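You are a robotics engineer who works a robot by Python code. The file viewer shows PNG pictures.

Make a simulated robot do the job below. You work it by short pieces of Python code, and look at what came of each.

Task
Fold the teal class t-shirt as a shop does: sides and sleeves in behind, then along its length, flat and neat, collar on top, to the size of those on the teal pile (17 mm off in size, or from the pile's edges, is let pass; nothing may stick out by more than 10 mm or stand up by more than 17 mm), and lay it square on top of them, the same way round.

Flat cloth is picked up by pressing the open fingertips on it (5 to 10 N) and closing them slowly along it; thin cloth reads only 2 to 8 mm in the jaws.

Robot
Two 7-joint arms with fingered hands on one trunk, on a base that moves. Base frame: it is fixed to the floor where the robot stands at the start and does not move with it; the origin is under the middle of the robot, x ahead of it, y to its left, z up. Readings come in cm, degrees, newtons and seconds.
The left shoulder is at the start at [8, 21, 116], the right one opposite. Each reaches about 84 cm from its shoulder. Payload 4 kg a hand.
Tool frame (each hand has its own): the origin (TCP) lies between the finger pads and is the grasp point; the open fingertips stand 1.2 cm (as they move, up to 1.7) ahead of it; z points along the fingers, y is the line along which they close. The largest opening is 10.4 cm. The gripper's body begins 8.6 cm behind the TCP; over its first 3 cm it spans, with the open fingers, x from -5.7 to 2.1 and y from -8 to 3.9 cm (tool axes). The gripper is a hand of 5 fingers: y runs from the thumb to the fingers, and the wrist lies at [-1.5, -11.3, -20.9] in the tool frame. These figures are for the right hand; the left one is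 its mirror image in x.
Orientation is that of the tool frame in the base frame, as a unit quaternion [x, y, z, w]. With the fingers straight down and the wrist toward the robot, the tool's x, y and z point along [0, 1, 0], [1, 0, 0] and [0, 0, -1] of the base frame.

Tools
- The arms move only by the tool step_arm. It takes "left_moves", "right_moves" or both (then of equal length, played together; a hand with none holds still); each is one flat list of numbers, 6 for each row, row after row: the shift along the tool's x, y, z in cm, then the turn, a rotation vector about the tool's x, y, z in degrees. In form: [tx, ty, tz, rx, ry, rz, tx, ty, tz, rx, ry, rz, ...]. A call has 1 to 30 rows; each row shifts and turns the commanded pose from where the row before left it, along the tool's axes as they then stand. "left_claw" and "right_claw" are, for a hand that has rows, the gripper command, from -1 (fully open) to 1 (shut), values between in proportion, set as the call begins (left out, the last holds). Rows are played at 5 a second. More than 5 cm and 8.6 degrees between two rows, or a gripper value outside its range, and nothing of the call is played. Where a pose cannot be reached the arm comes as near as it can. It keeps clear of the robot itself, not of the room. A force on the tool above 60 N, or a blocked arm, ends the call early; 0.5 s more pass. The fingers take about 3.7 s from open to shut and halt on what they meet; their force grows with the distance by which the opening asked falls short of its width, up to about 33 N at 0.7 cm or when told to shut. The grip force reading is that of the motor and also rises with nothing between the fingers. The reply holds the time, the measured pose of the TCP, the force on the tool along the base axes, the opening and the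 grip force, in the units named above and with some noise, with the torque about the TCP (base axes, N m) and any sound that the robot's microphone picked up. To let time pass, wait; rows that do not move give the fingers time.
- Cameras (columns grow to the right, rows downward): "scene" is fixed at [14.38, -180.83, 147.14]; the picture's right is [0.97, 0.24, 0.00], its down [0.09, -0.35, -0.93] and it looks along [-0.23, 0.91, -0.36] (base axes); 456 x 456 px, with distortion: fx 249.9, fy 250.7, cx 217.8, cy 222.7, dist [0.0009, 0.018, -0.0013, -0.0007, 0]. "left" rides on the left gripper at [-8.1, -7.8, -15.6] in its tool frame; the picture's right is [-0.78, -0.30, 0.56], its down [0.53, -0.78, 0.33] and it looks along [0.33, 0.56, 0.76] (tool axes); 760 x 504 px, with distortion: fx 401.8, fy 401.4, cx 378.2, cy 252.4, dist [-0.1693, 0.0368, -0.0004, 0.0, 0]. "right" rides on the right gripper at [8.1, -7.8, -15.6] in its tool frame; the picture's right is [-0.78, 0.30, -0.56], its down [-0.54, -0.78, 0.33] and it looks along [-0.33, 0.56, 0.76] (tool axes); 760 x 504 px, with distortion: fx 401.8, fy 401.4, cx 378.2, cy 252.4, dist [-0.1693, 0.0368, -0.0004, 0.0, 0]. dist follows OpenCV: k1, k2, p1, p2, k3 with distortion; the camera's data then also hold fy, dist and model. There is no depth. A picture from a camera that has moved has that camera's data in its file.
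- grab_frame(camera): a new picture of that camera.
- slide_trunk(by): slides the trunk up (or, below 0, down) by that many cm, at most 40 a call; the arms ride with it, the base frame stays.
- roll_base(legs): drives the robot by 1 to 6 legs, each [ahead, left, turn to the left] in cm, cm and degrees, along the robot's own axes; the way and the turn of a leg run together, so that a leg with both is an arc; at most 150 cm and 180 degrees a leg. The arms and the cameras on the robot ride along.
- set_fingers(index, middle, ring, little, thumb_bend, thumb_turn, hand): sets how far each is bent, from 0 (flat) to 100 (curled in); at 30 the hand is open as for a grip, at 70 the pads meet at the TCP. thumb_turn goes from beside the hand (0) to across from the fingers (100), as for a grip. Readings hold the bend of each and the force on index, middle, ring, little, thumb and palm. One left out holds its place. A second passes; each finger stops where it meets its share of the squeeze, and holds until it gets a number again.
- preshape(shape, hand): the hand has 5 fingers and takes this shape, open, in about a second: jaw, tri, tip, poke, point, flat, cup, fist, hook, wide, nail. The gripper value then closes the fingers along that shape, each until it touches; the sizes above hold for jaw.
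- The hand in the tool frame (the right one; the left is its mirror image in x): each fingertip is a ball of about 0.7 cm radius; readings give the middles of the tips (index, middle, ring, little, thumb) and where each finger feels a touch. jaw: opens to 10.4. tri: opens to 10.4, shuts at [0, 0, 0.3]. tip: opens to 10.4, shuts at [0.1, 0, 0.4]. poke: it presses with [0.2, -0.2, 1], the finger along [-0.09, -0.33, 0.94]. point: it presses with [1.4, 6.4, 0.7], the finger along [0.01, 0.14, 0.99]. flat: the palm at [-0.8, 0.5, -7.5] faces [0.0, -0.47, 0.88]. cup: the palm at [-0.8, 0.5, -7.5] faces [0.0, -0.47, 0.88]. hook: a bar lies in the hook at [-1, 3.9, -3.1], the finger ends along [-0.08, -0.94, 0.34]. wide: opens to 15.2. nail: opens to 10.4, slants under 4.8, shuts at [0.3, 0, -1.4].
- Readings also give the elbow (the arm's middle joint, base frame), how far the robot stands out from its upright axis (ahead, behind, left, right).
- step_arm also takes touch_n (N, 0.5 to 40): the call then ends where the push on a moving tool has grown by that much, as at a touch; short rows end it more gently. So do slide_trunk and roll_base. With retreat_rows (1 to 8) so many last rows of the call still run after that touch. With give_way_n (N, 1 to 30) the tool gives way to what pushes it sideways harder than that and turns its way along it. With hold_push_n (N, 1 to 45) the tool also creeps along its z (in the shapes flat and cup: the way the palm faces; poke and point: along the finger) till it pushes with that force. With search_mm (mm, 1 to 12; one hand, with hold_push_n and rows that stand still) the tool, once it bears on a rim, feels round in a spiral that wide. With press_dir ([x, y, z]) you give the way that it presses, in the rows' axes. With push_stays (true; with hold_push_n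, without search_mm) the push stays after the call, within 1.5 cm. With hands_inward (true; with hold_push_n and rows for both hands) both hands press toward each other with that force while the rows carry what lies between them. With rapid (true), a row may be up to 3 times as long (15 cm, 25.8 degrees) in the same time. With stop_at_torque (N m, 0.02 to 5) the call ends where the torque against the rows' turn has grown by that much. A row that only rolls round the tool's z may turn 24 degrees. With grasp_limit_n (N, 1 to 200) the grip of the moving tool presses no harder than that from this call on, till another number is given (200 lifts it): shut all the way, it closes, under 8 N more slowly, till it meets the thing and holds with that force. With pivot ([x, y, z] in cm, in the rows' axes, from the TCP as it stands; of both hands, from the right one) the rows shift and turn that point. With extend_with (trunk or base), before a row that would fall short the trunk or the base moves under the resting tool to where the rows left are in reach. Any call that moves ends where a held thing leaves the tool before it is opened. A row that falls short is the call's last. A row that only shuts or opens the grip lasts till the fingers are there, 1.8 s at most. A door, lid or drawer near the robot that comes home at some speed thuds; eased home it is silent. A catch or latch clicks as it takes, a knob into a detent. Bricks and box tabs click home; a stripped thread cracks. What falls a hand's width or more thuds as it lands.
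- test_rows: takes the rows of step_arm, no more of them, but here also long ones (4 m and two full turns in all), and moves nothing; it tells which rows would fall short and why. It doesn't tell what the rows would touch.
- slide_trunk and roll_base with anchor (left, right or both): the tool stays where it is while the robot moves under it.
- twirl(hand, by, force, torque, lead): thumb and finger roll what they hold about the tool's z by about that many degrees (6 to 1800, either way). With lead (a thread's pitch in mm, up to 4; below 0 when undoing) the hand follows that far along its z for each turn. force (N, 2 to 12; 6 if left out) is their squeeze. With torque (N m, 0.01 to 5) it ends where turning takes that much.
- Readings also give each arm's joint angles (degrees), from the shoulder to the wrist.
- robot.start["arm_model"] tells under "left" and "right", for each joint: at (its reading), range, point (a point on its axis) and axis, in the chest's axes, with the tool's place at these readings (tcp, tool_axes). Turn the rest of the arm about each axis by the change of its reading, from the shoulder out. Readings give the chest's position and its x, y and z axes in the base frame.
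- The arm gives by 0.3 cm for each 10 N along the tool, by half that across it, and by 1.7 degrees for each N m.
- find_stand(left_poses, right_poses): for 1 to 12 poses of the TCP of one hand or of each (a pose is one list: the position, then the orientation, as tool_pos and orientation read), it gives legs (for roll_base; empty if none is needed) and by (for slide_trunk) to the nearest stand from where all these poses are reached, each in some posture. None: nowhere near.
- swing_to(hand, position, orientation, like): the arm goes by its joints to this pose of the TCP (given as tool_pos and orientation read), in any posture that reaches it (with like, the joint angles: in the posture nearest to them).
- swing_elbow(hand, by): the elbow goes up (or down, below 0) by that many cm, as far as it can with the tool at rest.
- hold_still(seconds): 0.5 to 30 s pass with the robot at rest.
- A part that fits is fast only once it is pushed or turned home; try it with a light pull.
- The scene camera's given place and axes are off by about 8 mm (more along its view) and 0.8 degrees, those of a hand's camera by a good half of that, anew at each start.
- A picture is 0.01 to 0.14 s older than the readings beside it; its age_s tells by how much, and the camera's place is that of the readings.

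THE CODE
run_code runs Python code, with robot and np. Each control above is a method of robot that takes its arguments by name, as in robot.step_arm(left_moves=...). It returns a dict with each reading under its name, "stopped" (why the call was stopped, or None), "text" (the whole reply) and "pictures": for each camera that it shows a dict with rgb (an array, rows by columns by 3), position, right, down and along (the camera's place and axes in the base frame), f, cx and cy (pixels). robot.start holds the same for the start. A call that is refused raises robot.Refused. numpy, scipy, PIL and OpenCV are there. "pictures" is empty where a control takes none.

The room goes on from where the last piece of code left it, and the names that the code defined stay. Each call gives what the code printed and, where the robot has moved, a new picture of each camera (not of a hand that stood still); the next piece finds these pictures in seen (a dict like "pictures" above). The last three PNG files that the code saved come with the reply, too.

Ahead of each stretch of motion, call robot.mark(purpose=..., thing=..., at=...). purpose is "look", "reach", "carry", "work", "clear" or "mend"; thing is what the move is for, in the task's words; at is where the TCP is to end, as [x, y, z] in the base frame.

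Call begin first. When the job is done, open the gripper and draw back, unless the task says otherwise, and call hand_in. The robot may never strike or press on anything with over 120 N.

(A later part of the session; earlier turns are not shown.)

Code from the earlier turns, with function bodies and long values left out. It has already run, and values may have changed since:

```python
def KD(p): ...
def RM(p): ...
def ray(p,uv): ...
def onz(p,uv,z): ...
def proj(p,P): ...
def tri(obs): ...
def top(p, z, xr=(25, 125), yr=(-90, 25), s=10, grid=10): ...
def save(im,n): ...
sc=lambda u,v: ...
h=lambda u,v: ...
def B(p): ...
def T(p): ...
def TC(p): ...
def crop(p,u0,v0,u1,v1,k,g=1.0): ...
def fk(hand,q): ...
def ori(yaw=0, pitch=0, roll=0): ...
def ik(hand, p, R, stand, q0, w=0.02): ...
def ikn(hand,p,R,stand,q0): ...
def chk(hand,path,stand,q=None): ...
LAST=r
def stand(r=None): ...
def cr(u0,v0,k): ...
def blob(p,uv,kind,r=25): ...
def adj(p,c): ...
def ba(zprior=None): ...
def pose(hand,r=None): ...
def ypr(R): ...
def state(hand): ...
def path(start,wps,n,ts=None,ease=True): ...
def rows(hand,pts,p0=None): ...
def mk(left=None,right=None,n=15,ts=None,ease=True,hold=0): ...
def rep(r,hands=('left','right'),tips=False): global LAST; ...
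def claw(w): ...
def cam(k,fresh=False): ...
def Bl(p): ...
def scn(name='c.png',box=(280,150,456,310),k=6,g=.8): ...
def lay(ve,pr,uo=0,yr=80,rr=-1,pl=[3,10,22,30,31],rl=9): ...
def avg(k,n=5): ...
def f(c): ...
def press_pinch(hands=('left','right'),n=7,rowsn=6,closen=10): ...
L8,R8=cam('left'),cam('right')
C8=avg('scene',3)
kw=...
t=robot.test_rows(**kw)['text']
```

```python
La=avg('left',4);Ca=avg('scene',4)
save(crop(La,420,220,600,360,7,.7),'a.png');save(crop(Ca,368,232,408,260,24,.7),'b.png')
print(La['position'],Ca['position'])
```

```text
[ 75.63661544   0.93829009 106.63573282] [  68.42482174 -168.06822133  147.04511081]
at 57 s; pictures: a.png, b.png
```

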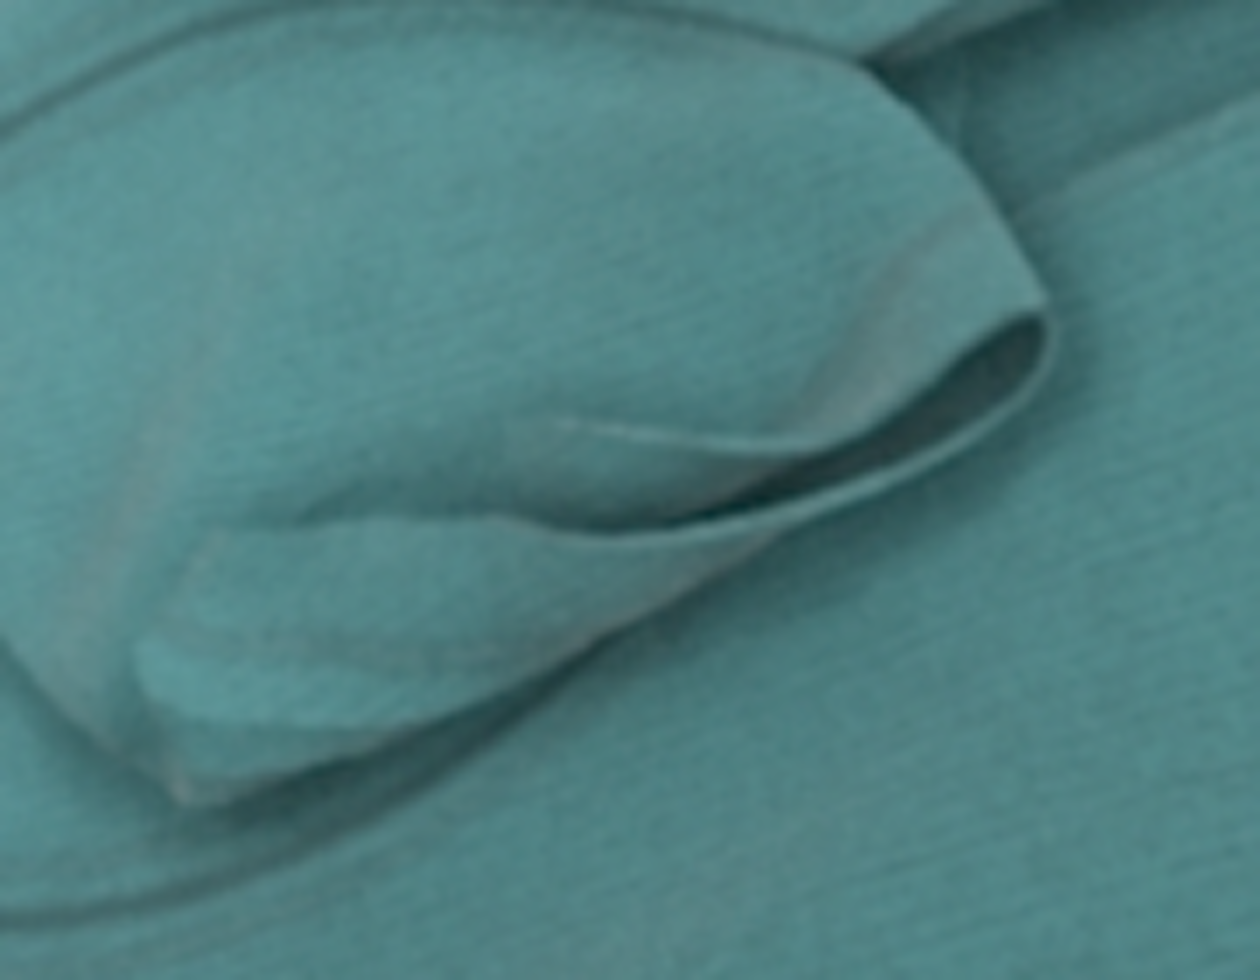

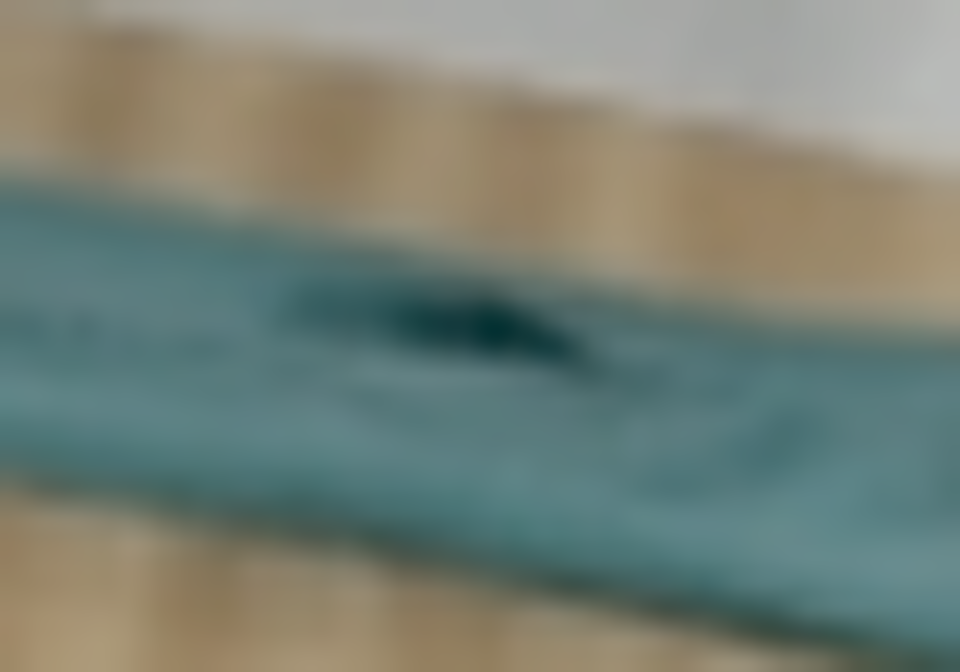

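```python
def tipat(P,o,tip): return tuple(np.array(P)-ori(*o)@np.array(tip))+tuple(o)
o=(-86,-13,-4); mid=(1.08,3.75,0.42)
W=[tipat((88.0,-14.3,86),(-84,-8,-2),mid),tipat((88.0,-14.3,82.0),o,mid)]
robot.mark(purpose="mend",thing="sleeve of the teal class t-shirt",at=Bl(tipat((88,-6.5,82),o,mid)))
kw=mk(left=W,n=10,ts=[0,.62,1])
t=robot.test_rows(**kw)['text'];print(t.split('\n')[0])
if t.startswith('every'):
    r=robot.step_arm(**kw,left_claw=claw(6)); rep(r,('left',),tips=True)
    save(crop(cam('left',1),320,170,600,400,4,.7),'a.png')
```

```text
left max step 1.8 4.53
every row is in reach
t 59.8 stopped None | stand [ 33.1 -22.1 -25.1 116. ]
left [ 86.74 -10.85  83.3  -85.83 -12.8   -4.3 ] F [ 0.2 -0.8  1.4] w 5.76 g 0.0 ff [0.0, 0.1, 0.2, 0.0, 0.1, 0.0] q [68.6, 52.4, -67.3, 85.9, 71.2, -93.9, -51.3] elb [65. 11. 97.]
   tips tool [[-0.66, 3.61, 0.53], [1.02, 3.74, 0.39], [2.7, 3.66, -0.04], [4.34, 3.81, -1.16], [0.0, -3.79, 0.27]] 
   tips table [[86.29, -14.31, 82.03], [87.98, -14.31, 82.02], [89.69, -14.18, 82.33], [91.43, -14.42, 83.27], [86.45, -7.11, 83.88]]
    ["left joints allow a turn about the tool's z of: [130.0, -120.0]"]
at 60 s; pictures: scene, left, a.png
```

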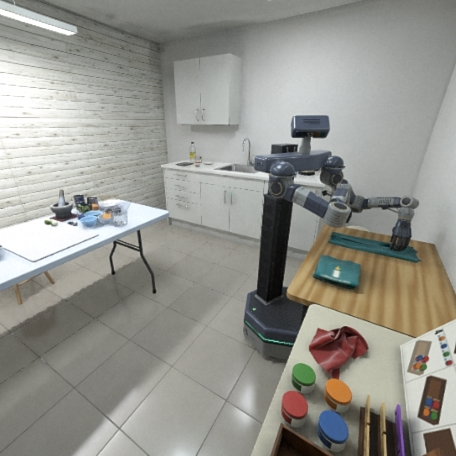

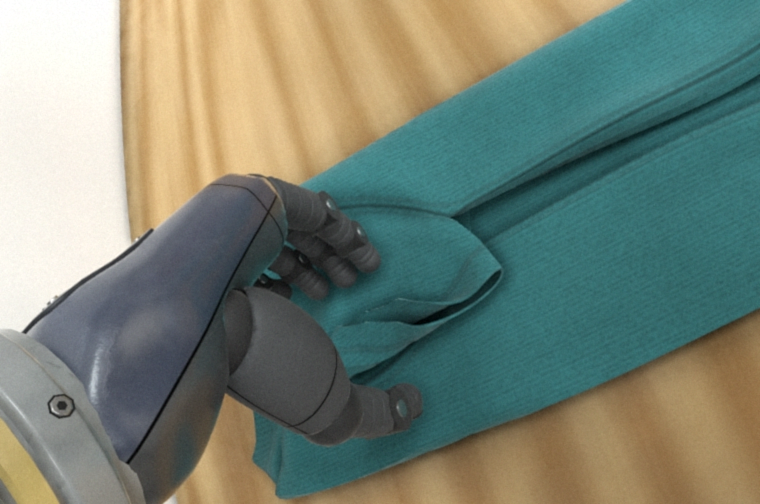

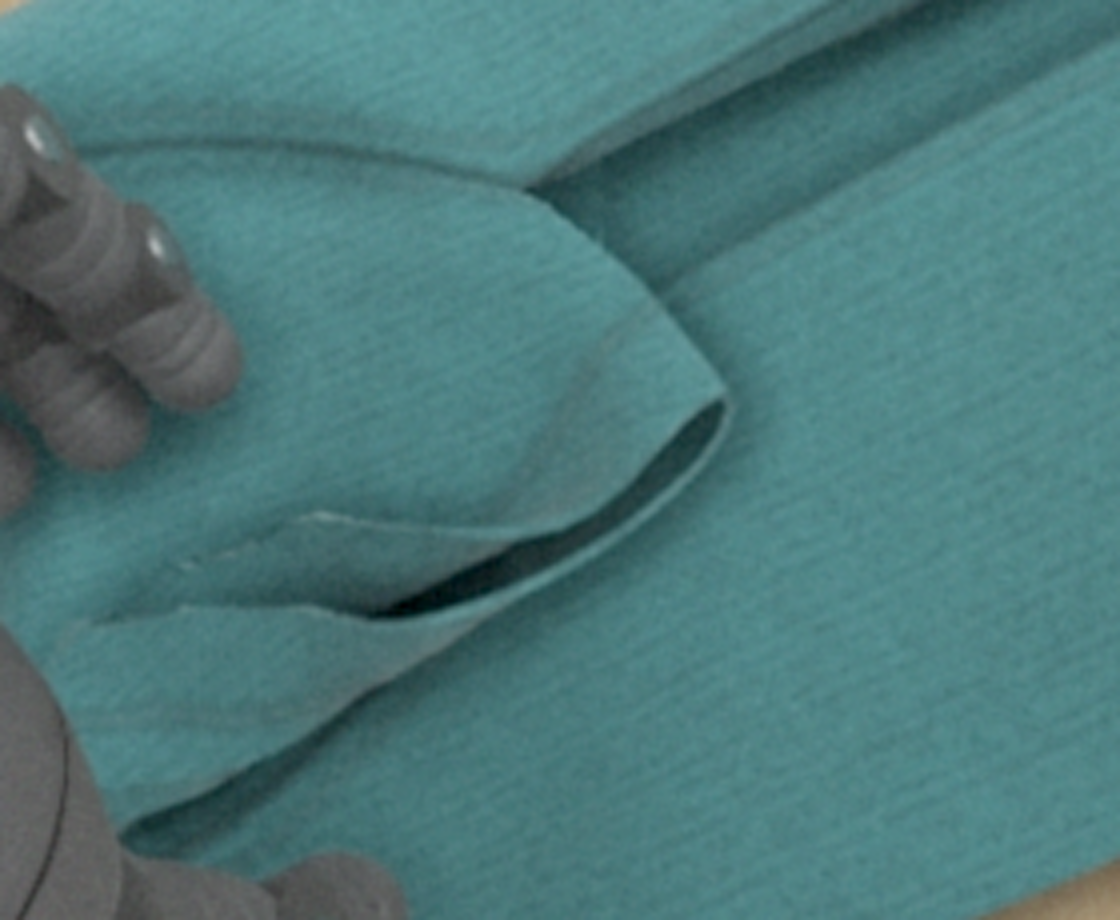

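```python
s=state('left')
kw=mk(left=[s+[0,3,-.2,0,0,0],s+[-.2,7.8,-.05,0,0,0]],n=10)
r=robot.step_arm(**kw); rep(r,('left',),tips=True)
save(crop(cam('left',1),280,120,600,400,4,.7),'a.png');scn(box=(300,200,456,310),k=7)
```

```text
left max step 0.98 0.0
t 62.2 stopped None | stand [ 33.1 -22.1 -25.1 116. ]
left [ 86.49  -3.05  83.35 -85.82 -12.81  -4.18] F [-0.1 -0.7  1.1] w 5.76 g 0.0 ff [0.0, 0.1, 0.0, 0.0, 0.0, 0.0] q [77.9, 52.7, -65.6, 83.6, 72.7, -98.3, -62.2] elb [62. 13. 97.]
   tips tool [[-0.66, 3.61, 0.53], [1.02, 3.74, 0.39], [2.7, 3.66, -0.04], [4.34, 3.81, -1.16], [0.0, -3.79, 0.27]] 
   tips table [[86.04, -6.51, 82.08], [87.74, -6.51, 82.07], [89.44, -6.38, 82.39], [91.18, -6.62, 83.32], [86.2, 0.69, 83.93]]
    ["left joints allow a turn about the tool's z of: [130.0, -130.0]"]
at 62 s; pictures: scene, left, a.png, c.png
```

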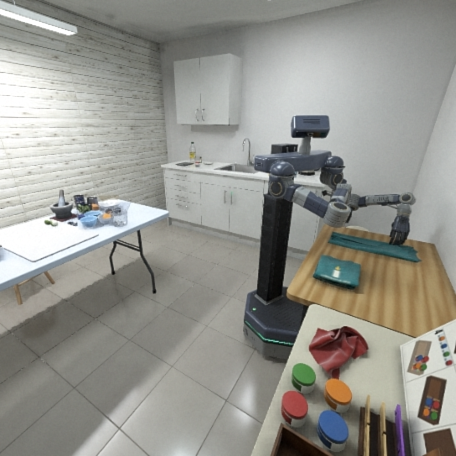

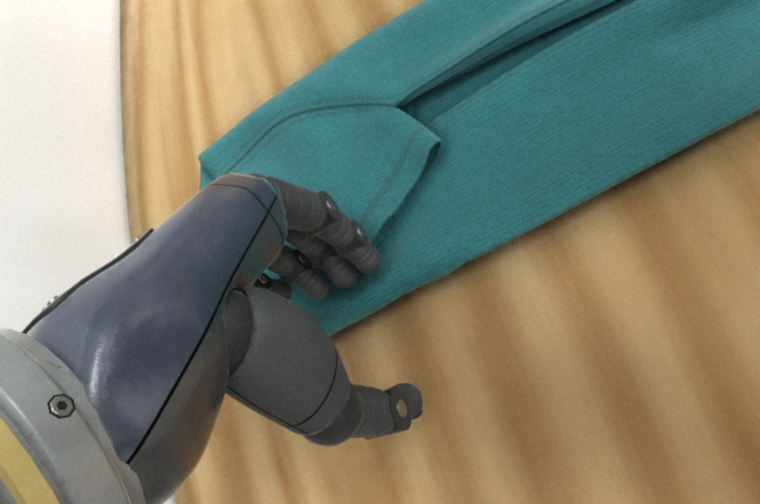

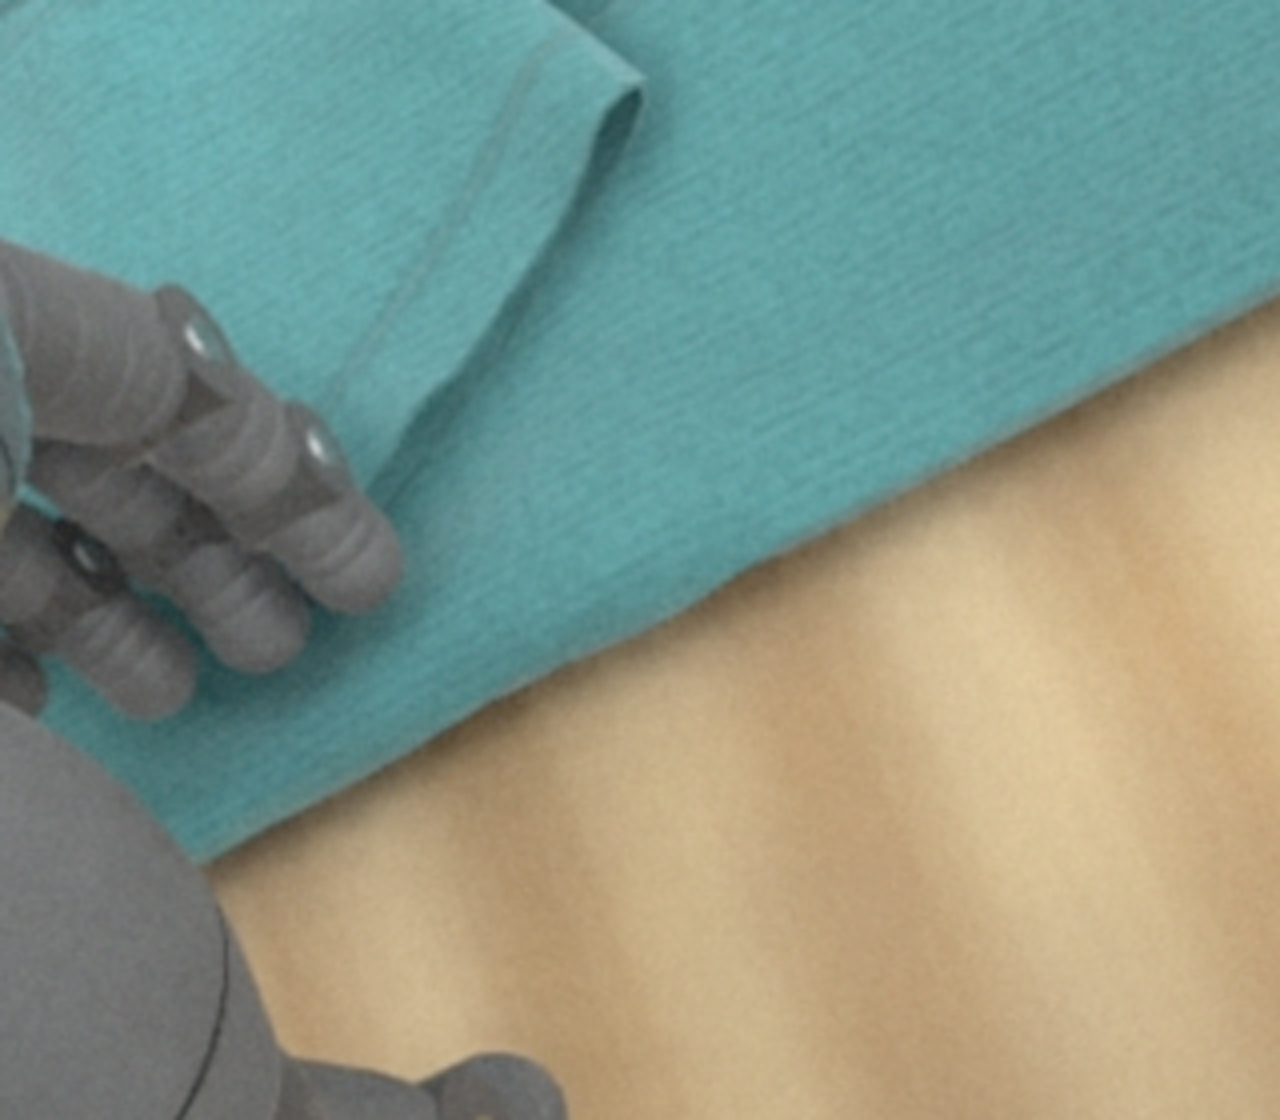

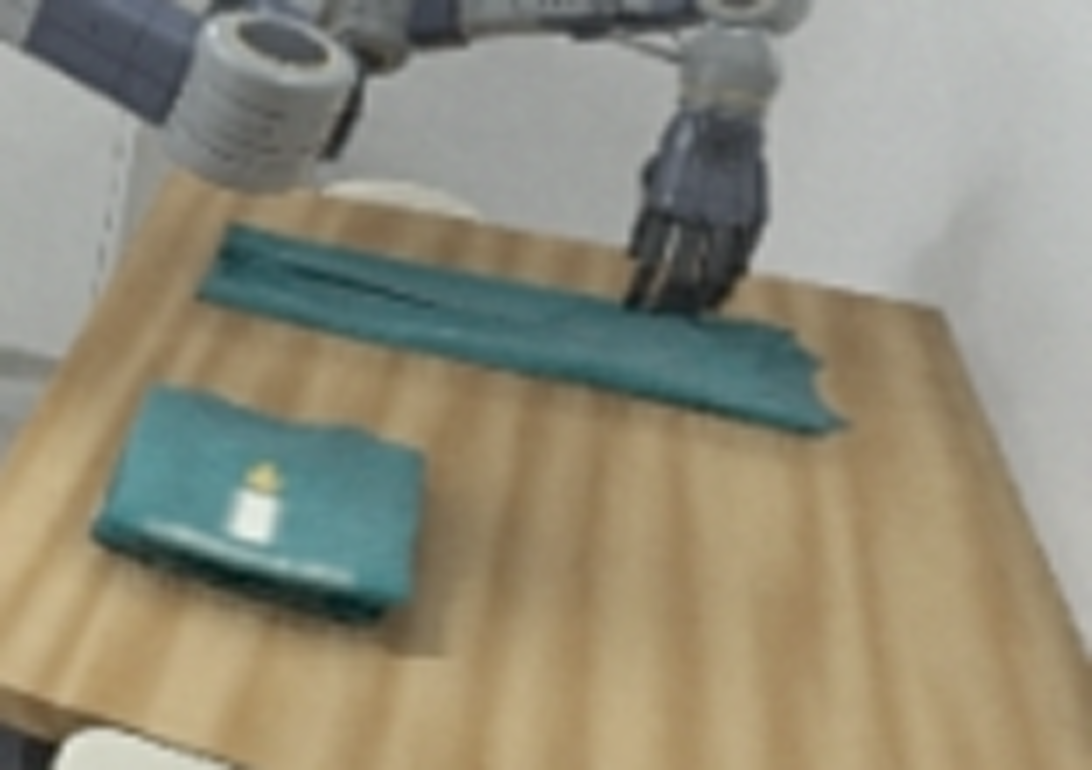

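```python
def campos(hand,p,o): return np.array(p)+ori(*o)@np.array([8.1 if hand=='right' else -8.1,-7.8,-15.6])
print(ori(0,0,12)[:,2], campos('left',(96,-6,81),(0,0,-12)).round(1), campos('right',(96,-20,81),(0,0,12)).round(1))
ql=np.array(LAST['left_joint angles']);qr=np.array(LAST['right_joint angles'])
for st in[(27,-14,0,118),(24,-14,0,116)]:
    print(st)
    chk('left',[((88,-2,92),(-50,0,-5)),((95.5,-6,81.3),(-8,0,-12)),((76,-6,88),(-8,15,-12)),((57,-6,83),(-8,35,-12)),((58,-6,81.5),(-8,0,-12))],st,ql)
    chk('right',[((70,-22,95),(50,0,5)),((95.5,-20,81.3),(8,0,12)),((76,-20,88),(8,15,12)),((57,-20,83),(8,35,12)),((58,-20,81.5),(8,0,12))],st,qr)
for st in[(28,-20,-55,120),(30,-25,-70,120),(30,-30,-45,120)]:
    print(st)
    chk('left',[((71,-62,110),(-98,0,-12)),((71,-55,98),(-98,15,-12)),((71,-44,86),(-98,30,-12))],st,np.array([30,60,-50,100,80,-90,0]))
    chk('right',[((58,-62,110),(-82,0,12)),((58,-55,98),(-82,15,12)),((58,-44,86),(-82,30,12))],st,np.array([20,60,-60,100,80,-90,60]))
```

```text
[ 0.          0.20791169 -0.9781476 ] [ 88.2 -10.7  97.9] [ 88.2 -15.3  97.9]
(27, -14, 0, 118)
   l (88, -2, 92) (-50, 0, -5) [ 29  64 -58  65  73 -73 -26] 0.0 [ 57.  22. 104.]
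   l (95.5, -6, 81.3) (-8, 0, -12) [ 15  57 -58  49  44 -50  21] 0.0 [ 58.  15. 101.]
   l (76, -6, 88) (-8, 15, -12) [ 37   9 -52 114   9 -66  14] 0.0 [37. 10. 88.]
   l (57, -6, 83) (-8, 35, -12) [ -9 -55 -11 122  -3   4   4] 0.0 [ 10.  11. 102.]
   l (58, -6, 81.5) (-8, 0, -12) [ -4 -26 -14 131  -1 -67  11] 0.0 [20.  9. 92.]
   r (70, -22, 95) (50, 0, 5) [ 51  70 -82 112  74 -67   9] 0.0 [ 51. -58. 108.]
   r (95.5, -20, 81.3) (8, 0, 12) [ 16  65 -79  48  58 -43  31] 0.0 [ 60. -44. 105.]
   r (76, -20, 88) (8, 15, 12) [ 54  41 -94 113  12 -61  54] 0.0 [ 45. -52.  96.]
   r (57, -20, 83) (8, 35, 12) [  14   57 -147  122  -29 -114  129] 5.0 [ 60. -42. 103.]
   r (58, -20, 81.5) (8, 0, 12) [  39   74 -136  130    4  -69  117] 0.0 [ 56. -54. 111.]
(24, -14, 0, 116)
   l (88, -2, 92) (-50, 0, -5) [ 25  70 -57  55  76 -73 -29] 0.0 [ 56.  20. 105.]
   l (95.5, -6, 81.3) (-8, 0, -12) [ 11  64 -59  39  52 -48  17] 0.0 [ 57.  14. 102.]
   l (76, -6, 88) (-8, 15, -12) [ 42  26 -65 110  15 -67  27] 0.0 [40. 17. 89.]
   l (57, -6, 83) (-8, 35, -12) [-10 -48 -10 125  -2  -5   5] 0.0 [ 8. 11. 98.]
   l (58, -6, 81.5) (-8, 0, -12) [ -7 -16 -11 130   1 -75  13] 0.0 [22.  9. 88.]
   r (70, -22, 95) (50, 0, 5) [ 47  72 -76 105  77 -70   5] 0.0 [ 50. -57. 106.]
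   r (95.5, -20, 81.3) (8, 0, 12) [ 11  69 -76  38  64 -43  23] 0.0 [ 59. -42. 105.]
   r (76, -20, 88) (8, 15, 12) [ 47  43 -84 109  17 -62  49] 0.0 [ 44. -51.  94.]
   r (57, -20, 83) (8, 35, 12) [  36   59 -147  126  -39  -95  118] 3.4 [ 53. -51. 102.]
   r (58, -20, 81.5) (8, 0, 12) [  46   71 -126  129   12  -67  102] 0.0 [ 51. -57. 107.]
(28, -20, -55, 120)
   l (71, -62, 110) (-98, 0, -12) [ 27  80 -49  67  80 -88  -7] 0.0 [ 76. -27. 113.]
   l (71, -55, 98) (-98, 15, -12) [ 49  49 -54  92  75 -74 -21] 0.0 [ 72. -15.  99.]
   l (71, -44, 86) (-98, 30, -12) [ 71  11 -42  93  74 -87 -66] 0.0 [ 53. -12.  90.]
   r (58, -62, 110) (-82, 0, 12) [  11   93  -72   92   53 -106  101] 0.0 [ 26. -66. 121.]
   r (58, -55, 98) (-82, 15, 12) [  -1   83  -96  102   34 -109  126] 0.0 [ 31. -64. 117.]
   r (58, -44, 86) (-82, 30, 12) [ -35   75 -121   82   37 -115  156] 0.0 [ 42. -50. 113.]
(30, -25, -70, 120)
   l (71, -62, 110) (-98, 0, -12) [ 57  72 -46  94  83 -96   3] 0.0 [ 80. -30. 109.]
   l (71, -55, 98) (-98, 15, -12) [ 81  34 -51 111  73 -90 -24] 0.0 [ 68. -21.  94.]
   l (71, -44, 86) (-98, 30, -12) [  88   -1  -17  102   70 -111  -75] 0.0 [ 50. -25.  90.]
   r (58, -62, 110) (-82, 0, 12) [  -9   94  -73   88   53 -106  102] 0.0 [ 26. -67. 122.]
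   r (58, -55, 98) (-82, 15, 12) [ -21   84  -96   96   35 -108  126] 0.0 [ 31. -63. 117.]
   r (58, -44, 86) (-82, 30, 12) [ -52   72 -115   76   32 -115  150] 0.0 [ 40. -50. 111.]
(30, -30, -45, 120)
   l (71, -62, 110) (-98, 0, -12) [ 28  77 -50  82  83 -90  -2] 0.0 [ 79. -28. 112.]
   l (71, -55, 98) (-98, 15, -12) [ 53  45 -59 102  78 -78 -22] 0.0 [ 70. -16.  98.]
   l (71, -44, 86) (-98, 30, -12) [  74    5  -40   97   73 -100  -71] 0.0 [ 51. -19.  90.]
   r (58, -62, 110) (-82, 0, 12) [  14  103  -76  110   70 -115  128] 0.0 [ 34. -76. 126.]
   r (58, -55, 98) (-82, 15, 12) [ -13   98 -108  110   62 -115  159] 0.0 [ 45. -68. 125.]
   r (58, -44, 86) (-82, 30, 12) [ -52   82 -129   77   68 -115  172] 0.8 [ 51. -48. 117.]
at 62 s; pictures: none, as the robot has not moved
```

```python
def leg_to(st):
    s=stand(); th=np.radians(st[2]-s[2]); d=np.array([st[0]-s[0],st[1]-s[1]])
    a=-np.radians(s[2])-th/2; Rm=np.array([[np.cos(a),-np.sin(a)],[np.sin(a),np.cos(a)]])
    k=1 if abs(th)<1e-6 else (th/2)/np.sin(th/2)
    v=Rm@d*k; return [round(float(v[0]),1),round(float(v[1]),1),round(float(np.degrees(th)),1)]
robot.mark(purpose="reach",thing="collar end of the teal class t-shirt",at=Bl((95.5,-6,81.4)))
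kw=mk(left=[(86.5,-2.5,88,-80,-8,-4),(86.5,-1,95,-45,0,-8)],right=[(61,-16,92,70,-4,2),(72,-25,95,40,0,8)],n=12,ts=[0,.35,1])
t=robot.test_rows(**kw)['text'];print(t.split('\n')[0],leg_to((24,-13.5,0)))
if t.startswith('every'):
    r=robot.step_arm(**kw,left_claw=claw(3.8)); rep(r)
    r=robot.roll_base(legs=[leg_to((24,-13.5,0))],anchor='both'); rep(r)
    L11,R11=cam('left',1),cam('right',1)
    save(top(R11,81.0,xr=(52,104),yr=(-30,2),s=20,grid=2),'a.png')
    save(top(L11,81.0,xr=(52,104),yr=(-30,2),s=20,grid=2),'b.png')
```

```text
left max step 1.38 7.17
right max step 2.65 5.47
every row is in reach [-10.8, 6.5, 25.1]
t 65.6 stopped None | stand [ 33.1 -22.1 -25.1 115.9]
left [ 86.53  -1.05  94.98 -45.12   0.19  -7.96] F [-0.7 -0.1 -0.7] w 3.78 g 0.1 ff [0.1, 0.0, 0.0, 0.1, 0.1, 0.0] q [88.5, 53.4, -51.3, 98.4, 77.3, -96.7, -23.7] elb [58. 15. 97.]
right [ 71.94 -24.89  95.08  39.67   0.09   8.08] F [0.2 0.1 1. ] w 3.89 g 0.1 ff [0.1, 0.0, 0.0, 0.0, 0.1, 0.0] q [9.0, 75.8, -78.3, 99.7, 69.3, -66.6, 26.3] elb [ 54. -62. 108.]
    ["left joints allow a turn about the tool's z of: [120.0, -160.0]", "right joints allow a turn about the tool's z of: [170.0, -160.0]"]
t 69.9 stopped None | stand [ 23.8 -13.4  -0.3 115.9]
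left [ 86.56  -1.44  95.02 -45.17  -0.05  -8.01] F [ 0.6 -0.6  0. ] w 3.78 g 0.1 ff [0.0, 0.1, 0.0, 0.0, 0.0, 0.1] q [28.0, 70.9, -55.4, 62.1, 75.3, -76.3, -19.1] elb [ 56.  22. 105.]
right [ 71.85 -25.22  95.07  39.42   0.01   8.18] F [-0.2 -0.1 -0.7] w 3.89 g 0.1 ff [0.0, 0.0, 0.0, 0.0, 0.0, 0.0] q [51.8, 71.8, -75.6, 103.8, 76.9, -69.9, 10.0] elb [ 48. -58. 106.]
at 70 s; pictures: scene, right, left, a.png, b.png
```

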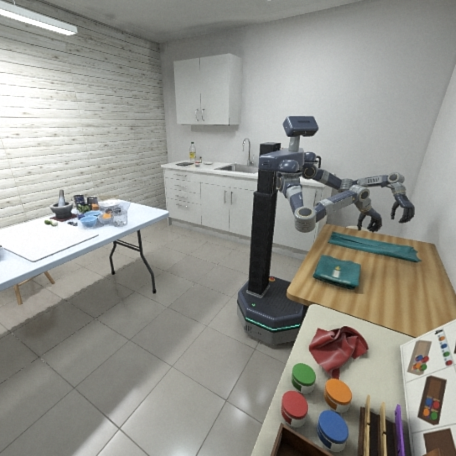

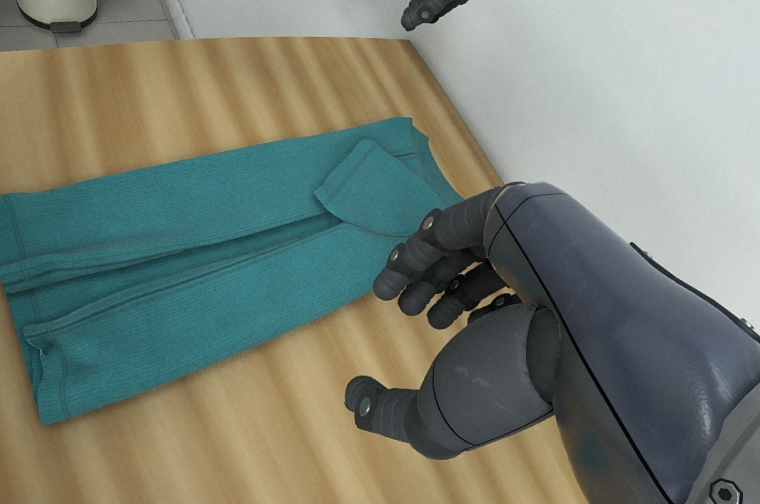

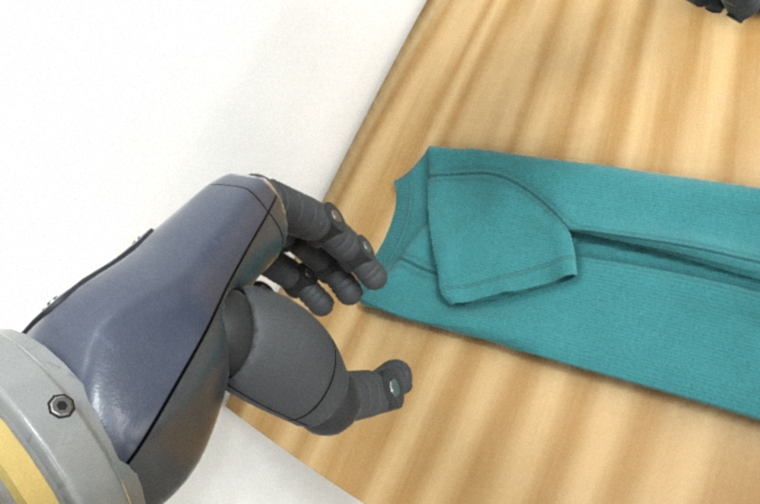

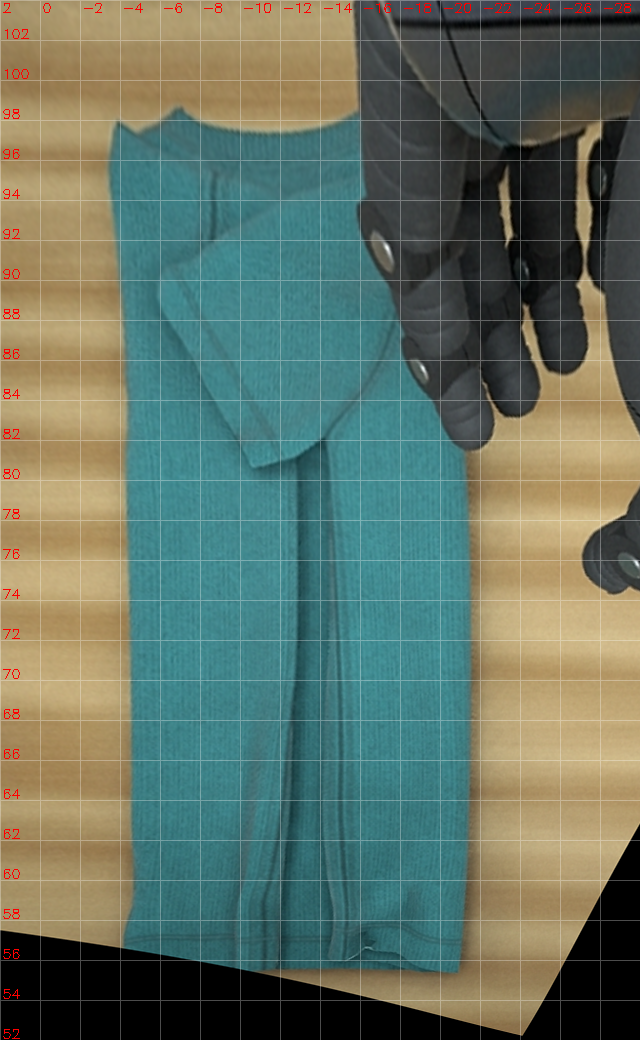

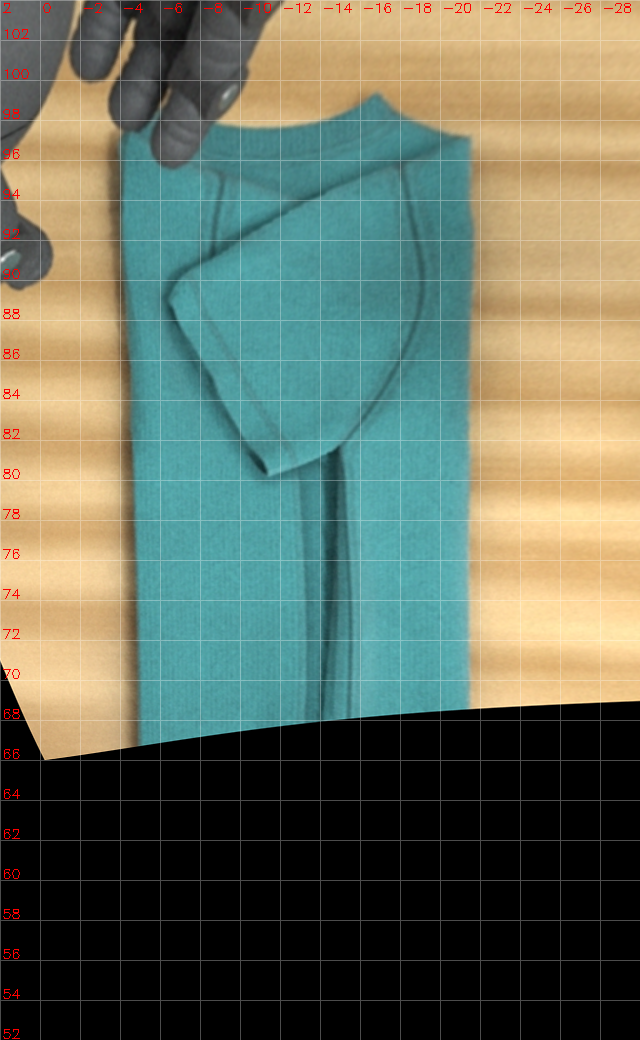

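```python
def trial(vl,vr,yaw,lean,pe=25,full=True):
    L=[(93,vl+1.5,90,-yaw-6,0,-lean),(95.6,vl,81.4,-yaw,0,-lean)]
    R=[(91,vr-3,90,yaw+6,0,lean),(95.6,vr,81.4,yaw,0,lean)]
    if full:
        L+=[(88,vl,87,-yaw,8,-lean),(70,vl,87,-yaw,pe,-lean),(57.5,vl,83.5,-yaw,pe,-lean)]
        R+=[(88,vr,87,yaw,8,lean),(70,vr,87,yaw,pe,lean),(57.5,vr,83.5,yaw,pe,lean)]
    n=[4,3,3,5,4][:len(L)]
    kw={}
    for hn,W in(('left',L),('right',R)):
        pts=[];a=state(hn)
        for w,k in zip(W,n):
            pts+=list(a+np.outer(np.arange(1,k+1)/k,np.array(w)-a));a=np.array(w,float)
        kw[hn+'_moves']=rows(hn,pts)
    print((vl,vr,yaw,lean,pe),[l[:170] for l in robot.test_rows(**kw)['text'].split('\n') if 'fingertips' not in l])
for a in[(-5.8,-19.7,0,10),(-5.8,-19.7,10,10),(-5.8,-19.7,15,5),(-5.8,-19.7,0,18),(-5.8,-19.7,8,14),(-5.8,-19.7,20,8)]: trial(*a)
```

```text
(-5.8, -19.7, 0, 10, 25) ['every row is in reach']
(-5.8, -19.7, 10, 10, 25) ['every row is in reach']
(-5.8, -19.7, 15, 5, 25) ['every row is in reach']
(-5.8, -19.7, 0, 18, 25) ['every row is in reach']
(-5.8, -19.7, 8, 14, 25) ['every row is in reach']
(-5.8, -19.7, 20, 8, 25) ['every row is in reach']
at 70 s; pictures: scene
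```

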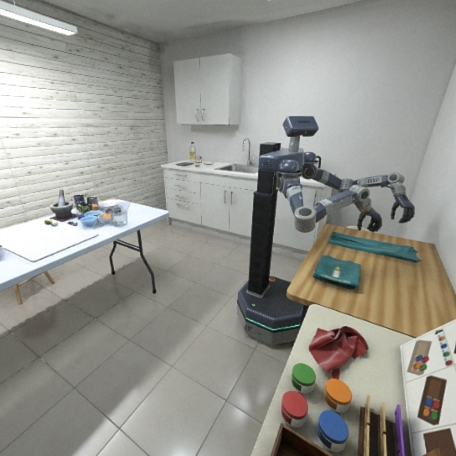

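```python
for a in[(-5.8,-19.7,0,0),(-5.8,-19.7,0,5),(-5.8,-19.7,8,4),(-5.8,-19.7,12,5),(-7,-18.5,12,5),(-8,-17.5,12,5),(-11,-14,0,0)]: trial(*a,full=False)
```

```text
(-5.8, -19.7, 0, 0, 25) ['every row is in reach']
(-5.8, -19.7, 0, 5, 25) ['every row is in reach']
(-5.8, -19.7, 8, 4, 25) ['every row is in reach']
(-5.8, -19.7, 12, 5, 25) ['every row is in reach']
(-7, -18.5, 12, 5, 25) ['every row is in reach']
(-8, -17.5, 12, 5, 25) ['every row is in reach']
(-11, -14, 0, 0, 25) ['left hand would fall short: row 7 (row 7: the arm would meet the other arm; short by 2.3 cm and 2.0 degrees; another posture of the arm reaches the last pose; with extend', 'right hand would fall short: row 7 (row 7: the arm would meet the other arm; short by 2.3 cm and 1.0 degrees; another posture of the arm reaches the last pose; with exten']
at 70 s; pictures: scene
```

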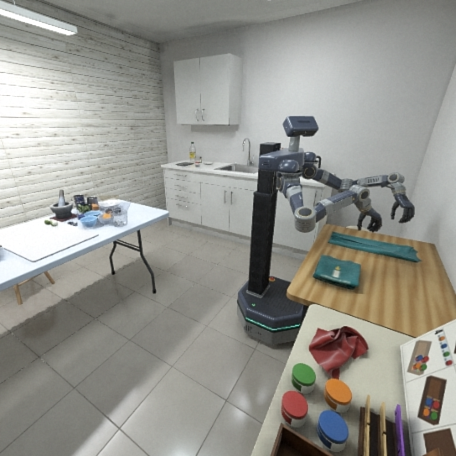

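```python
print(campos('left',(95.4,-5.6,81),(-15,1,-7)),campos('right',(95.2,-19.8,81),(15,1,7)))
kw=mk(left=[(93,-3.8,90.5,-23,1,-8),(95.4,-5.6,85,-15,1,-7.5)],right=[(89.5,-22,91,22,1,8),(95.2,-19.8,85,15,1,7.5)],n=14,ts=[0,.65,1])
t=robot.test_rows(**kw)['text'];print(t.split('\n')[0])
if t.startswith('every'):
    r=robot.step_arm(**kw); rep(r,tips=True)
    L12,R12=cam('left',1),cam('right',1)
    save(np.hstack([top(L12,80.8,xr=(84,104),yr=(-14,2),s=36,grid=2),top(R12,80.8,xr=(84,104),yr=(-26,-10),s=36,grid=2)]),'a.png')
```

```text
[86.00051382 -9.43641884 97.33222428] [ 85.80051382 -15.96358116  97.33222428]
left max step 1.62 3.33
right max step 2.76 2.56
every row is in reach
t 73.8 stopped None | stand [ 23.8 -13.4  -0.3 116. ]
left [ 95.34  -5.56  85.   -15.2    0.96  -7.58] F [-0.4 -0.7 -1.5] w 3.78 g 0.1 ff [0.1, 0.0, 0.1, 0.0, 0.1, 0.0] q [13.1, 66.9, -59.8, 44.0, 53.1, -53.5, 11.4] elb [ 58.  15. 103.]
   tips tool [[-0.55, 2.66, 0.38], [1.13, 2.63, 0.33], [2.69, 2.73, 0.02], [4.3, 2.87, -1.23], [-0.02, -2.57, 0.31]] 
   tips table [[97.76, -6.83, 84.74], [98.17, -5.21, 84.57], [98.68, -3.71, 84.67], [99.26, -2.04, 85.7], [92.85, -4.95, 84.65]]
right [ 95.21 -19.69  85.1   15.18   0.98   7.32] F [-1.6  0.  -0.3] w 3.89 g 0.1 ff [0.0, 0.0, 0.0, 0.0, 0.0, 0.0] q [12.4, 72.5, -74.7, 42.7, 64.0, -48.5, 16.5] elb [ 59. -43. 106.]
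   tips tool [[0.63, 2.63, 0.38], [-1.05, 2.78, 0.38], [-2.67, 2.56, -0.05], [-4.25, 2.94, -1.28], [0.08, -2.68, 0.23]] 
   tips table [[97.58, -18.35, 84.85], [98.16, -19.92, 84.64], [98.38, -21.58, 84.85], [99.18, -23.15, 85.88], [92.6, -20.29, 84.84]]
    ["left joints allow a turn about the tool's z of: [40.0, -70.0]", "right joints allow a turn about the tool's z of: [60.0, -40.0]"]
at 74 s; pictures: scene, right, left, a.png
```

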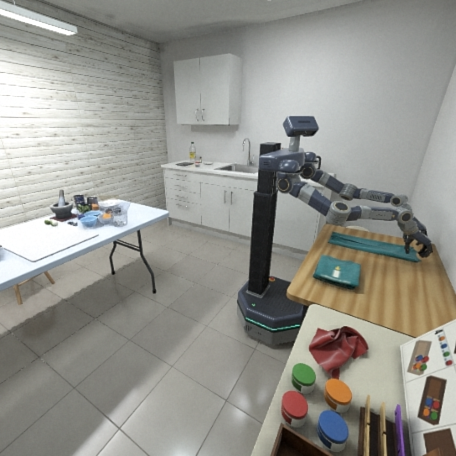

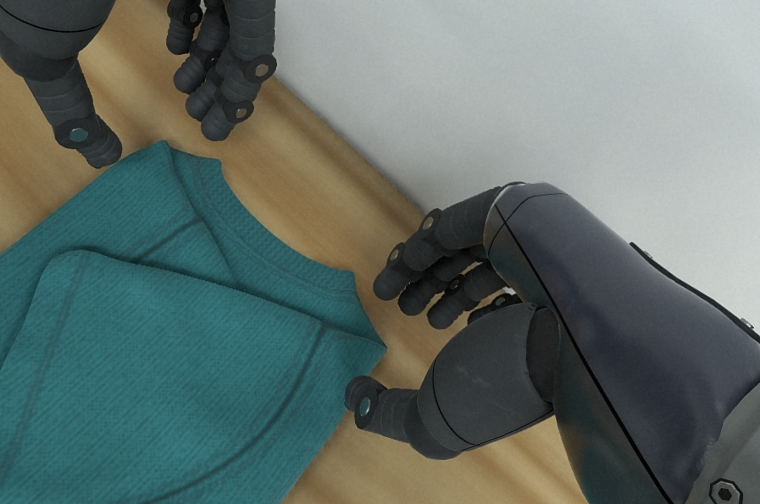

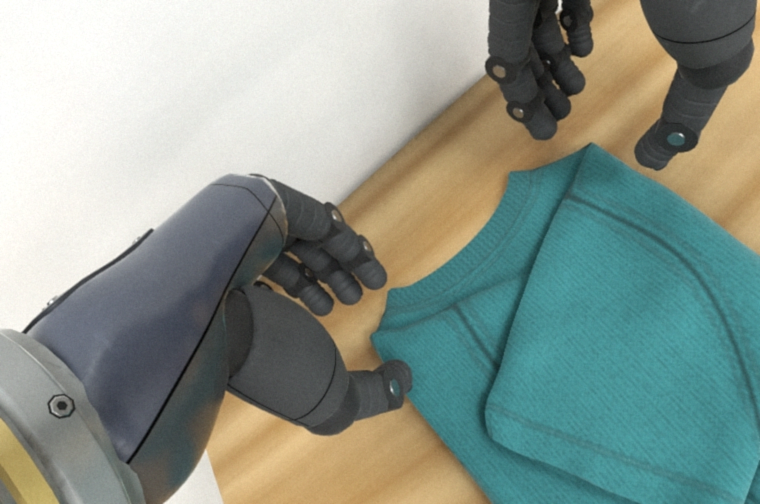

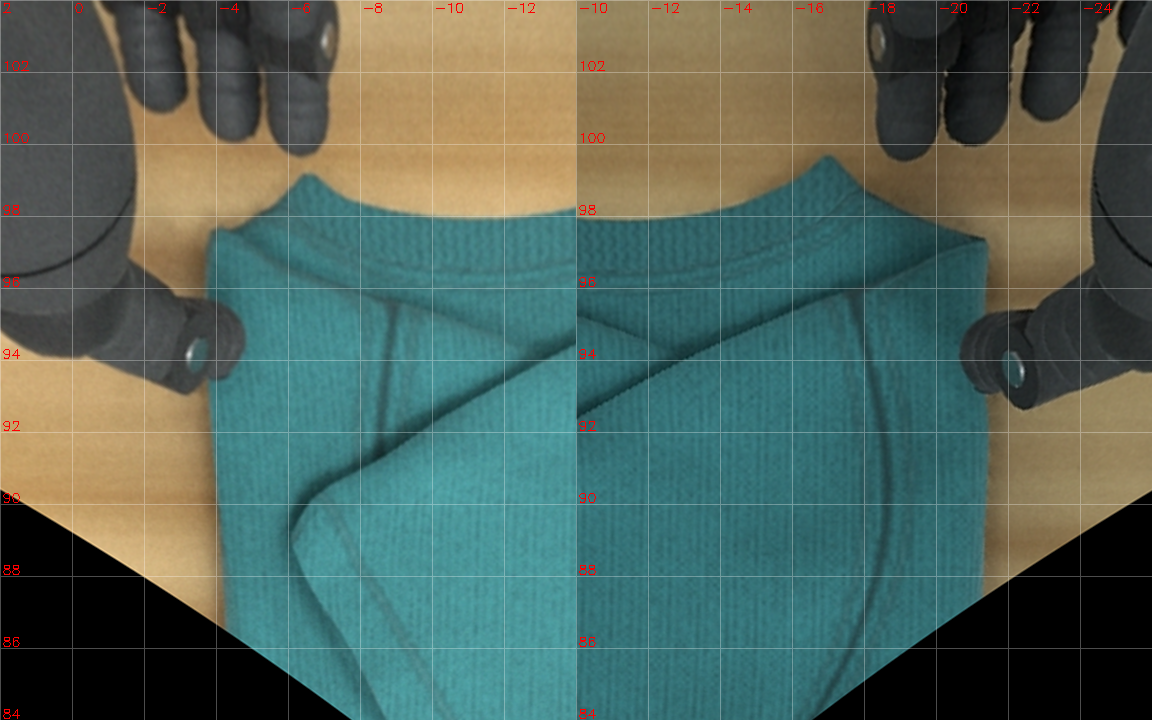

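```python
kw=mk(left=[(95.1,-5.75,82.2,-15,1,-7)],right=[(94.8,-19.65,82.2,15,1.5,7)],n=4)
r=robot.step_arm(**kw); rep(r)
robot.mark(purpose="work",thing="collar end of the teal class t-shirt",at=Bl((95,-5.8,81.4)))
press_pinch(rowsn=6)
L13,R13=cam('left',1),cam('right',1)
save(crop(R13,100,40,460,450,3,.7),'a.png');save(crop(L13,300,40,660,450,3,.7),'b.png');scn(box=(300,200,456,310),k=7)
```

```text
left max step 0.88 0.19
right max step 0.92 0.2
t 75.1 stopped None | stand [ 23.8 -13.4  -0.3 115.9]
left [ 95.07  -5.74  82.24 -15.24   1.19  -7.17] F [-0.1 -1.7 -0.3] w 3.78 g 0.2 ff [0.1, 0.0, 0.1, 0.1, 0.0, 0.0] q [13.0, 64.9, -62.3, 42.9, 53.1, -49.7, 11.7] elb [ 58.  15. 102.]
right [ 94.8  -19.66  82.18  14.68   1.37   6.93] F [-1.6 -0.1 -0.1] w 3.89 g 0.0 ff [0.0, 0.0, 0.0, 0.1, 0.0, 0.1] q [12.4, 69.4, -75.5, 42.6, 61.2, -45.3, 18.0] elb [ 58. -42. 105.]
    ["left joints allow a turn about the tool's z of: [40.0, -70.0]", "right joints allow a turn about the tool's z of: [60.0, -40.0]"]
t 76.8 stopped None | stand [ 23.8 -13.4  -0.3 115.9]
left [ 95.09  -5.86  81.44 -14.84   1.06  -7.12] F [0.7 0.7 7.6] w 3.82 g 0.0 ff [0.0, 0.0, 0.0, 0.1, 0.1, 0.0] q [11.9, 64.5, -61.9, 41.0, 52.9, -48.5, 11.4] elb [ 58.  15. 102.]
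   tips tool [[-0.55, 2.66, 0.38], [1.13, 2.63, 0.33], [2.69, 2.73, 0.02], [4.3, 2.87, -1.23], [0.0, -2.57, 0.27]] 
   tips table [[97.52, -7.12, 81.18], [97.92, -5.49, 81.02], [98.42, -3.98, 81.14], [98.99, -2.32, 82.18], [92.61, -5.24, 81.12]]
right [ 94.8  -19.52  81.58  14.67   1.44   7.01] F [-2.4 -1.6  8.3] w 3.67 g 0.0 ff [0.0, 0.0, 0.0, 0.1, 0.0, 0.0] q [11.4, 68.9, -75.1, 40.7, 61.5, -44.4, 16.9] elb [ 58. -42. 105.]
   tips tool [[0.63, 2.63, 0.38], [-1.05, 2.78, 0.38], [-2.67, 2.56, -0.05], [-4.25, 2.94, -1.28], [-0.06, -2.68, 0.34]] 
   tips table [[97.18, -18.2, 81.35], [97.75, -19.78, 81.14], [97.95, -21.44, 81.37], [98.73, -23.01, 82.41], [92.22, -20.21, 81.17]]
    ["left joints allow a turn about the tool's z of: [40.0, -60.0]", "right joints allow a turn about the tool's z of: [60.0, -40.0]"]
t 80.8 stopped None | stand [ 23.8 -13.4  -0.3 115.9]
left [ 95.04  -5.92  81.42 -14.82   1.26  -7.23] F [-0.9  0.6  7.7] w 0.0 g 32.7 ff [0.0, 0.0, 0.0, 0.0, 0.1, 0.1] q [12.0, 64.3, -61.9, 41.2, 52.7, -48.3, 11.5] elb [ 58.  15. 102.]
   tips tool [[-0.61, 0.15, 0.42], [0.9, 0.17, 0.36], [2.86, -0.17, 0.13], [4.26, 0.09, -1.2], [-0.22, -1.36, 0.37]] 
   tips table [[95.02, -6.6, 81.08], [95.43, -5.15, 80.95], [95.61, -3.15, 80.93], [96.23, -1.71, 82.08], [93.66, -5.83, 81.05]]
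right [ 94.84 -19.44  81.48  14.66   1.69   6.94] F [-2.8 -0.7  6.9] w 0.0 g 32.7 ff [0.0, 0.0, 0.0, 0.0, 0.0, 0.0] q [11.3, 68.7, -75.1, 40.7, 61.3, -44.0, 16.9] elb [ 58. -42. 104.]
   tips tool [[0.56, 0.18, 0.36], [-1.12, 0.0, 0.31], [-2.72, -0.11, 0.01], [-4.3, 0.15, -1.24], [0.14, -1.12, 0.3]] 
   tips table [[94.87, -18.82, 81.2], [95.12, -20.48, 81.04], [95.42, -22.08, 81.14], [96.08, -23.69, 82.2], [93.72, -19.56, 81.17]]
    ["left joints allow a turn about the tool's z of: [40.0, -60.0]", "right joints allow a turn about the tool's z of: [60.0, -40.0]"]
at 81 s; pictures: scene, right, left, a.png, b.png, c.png
```

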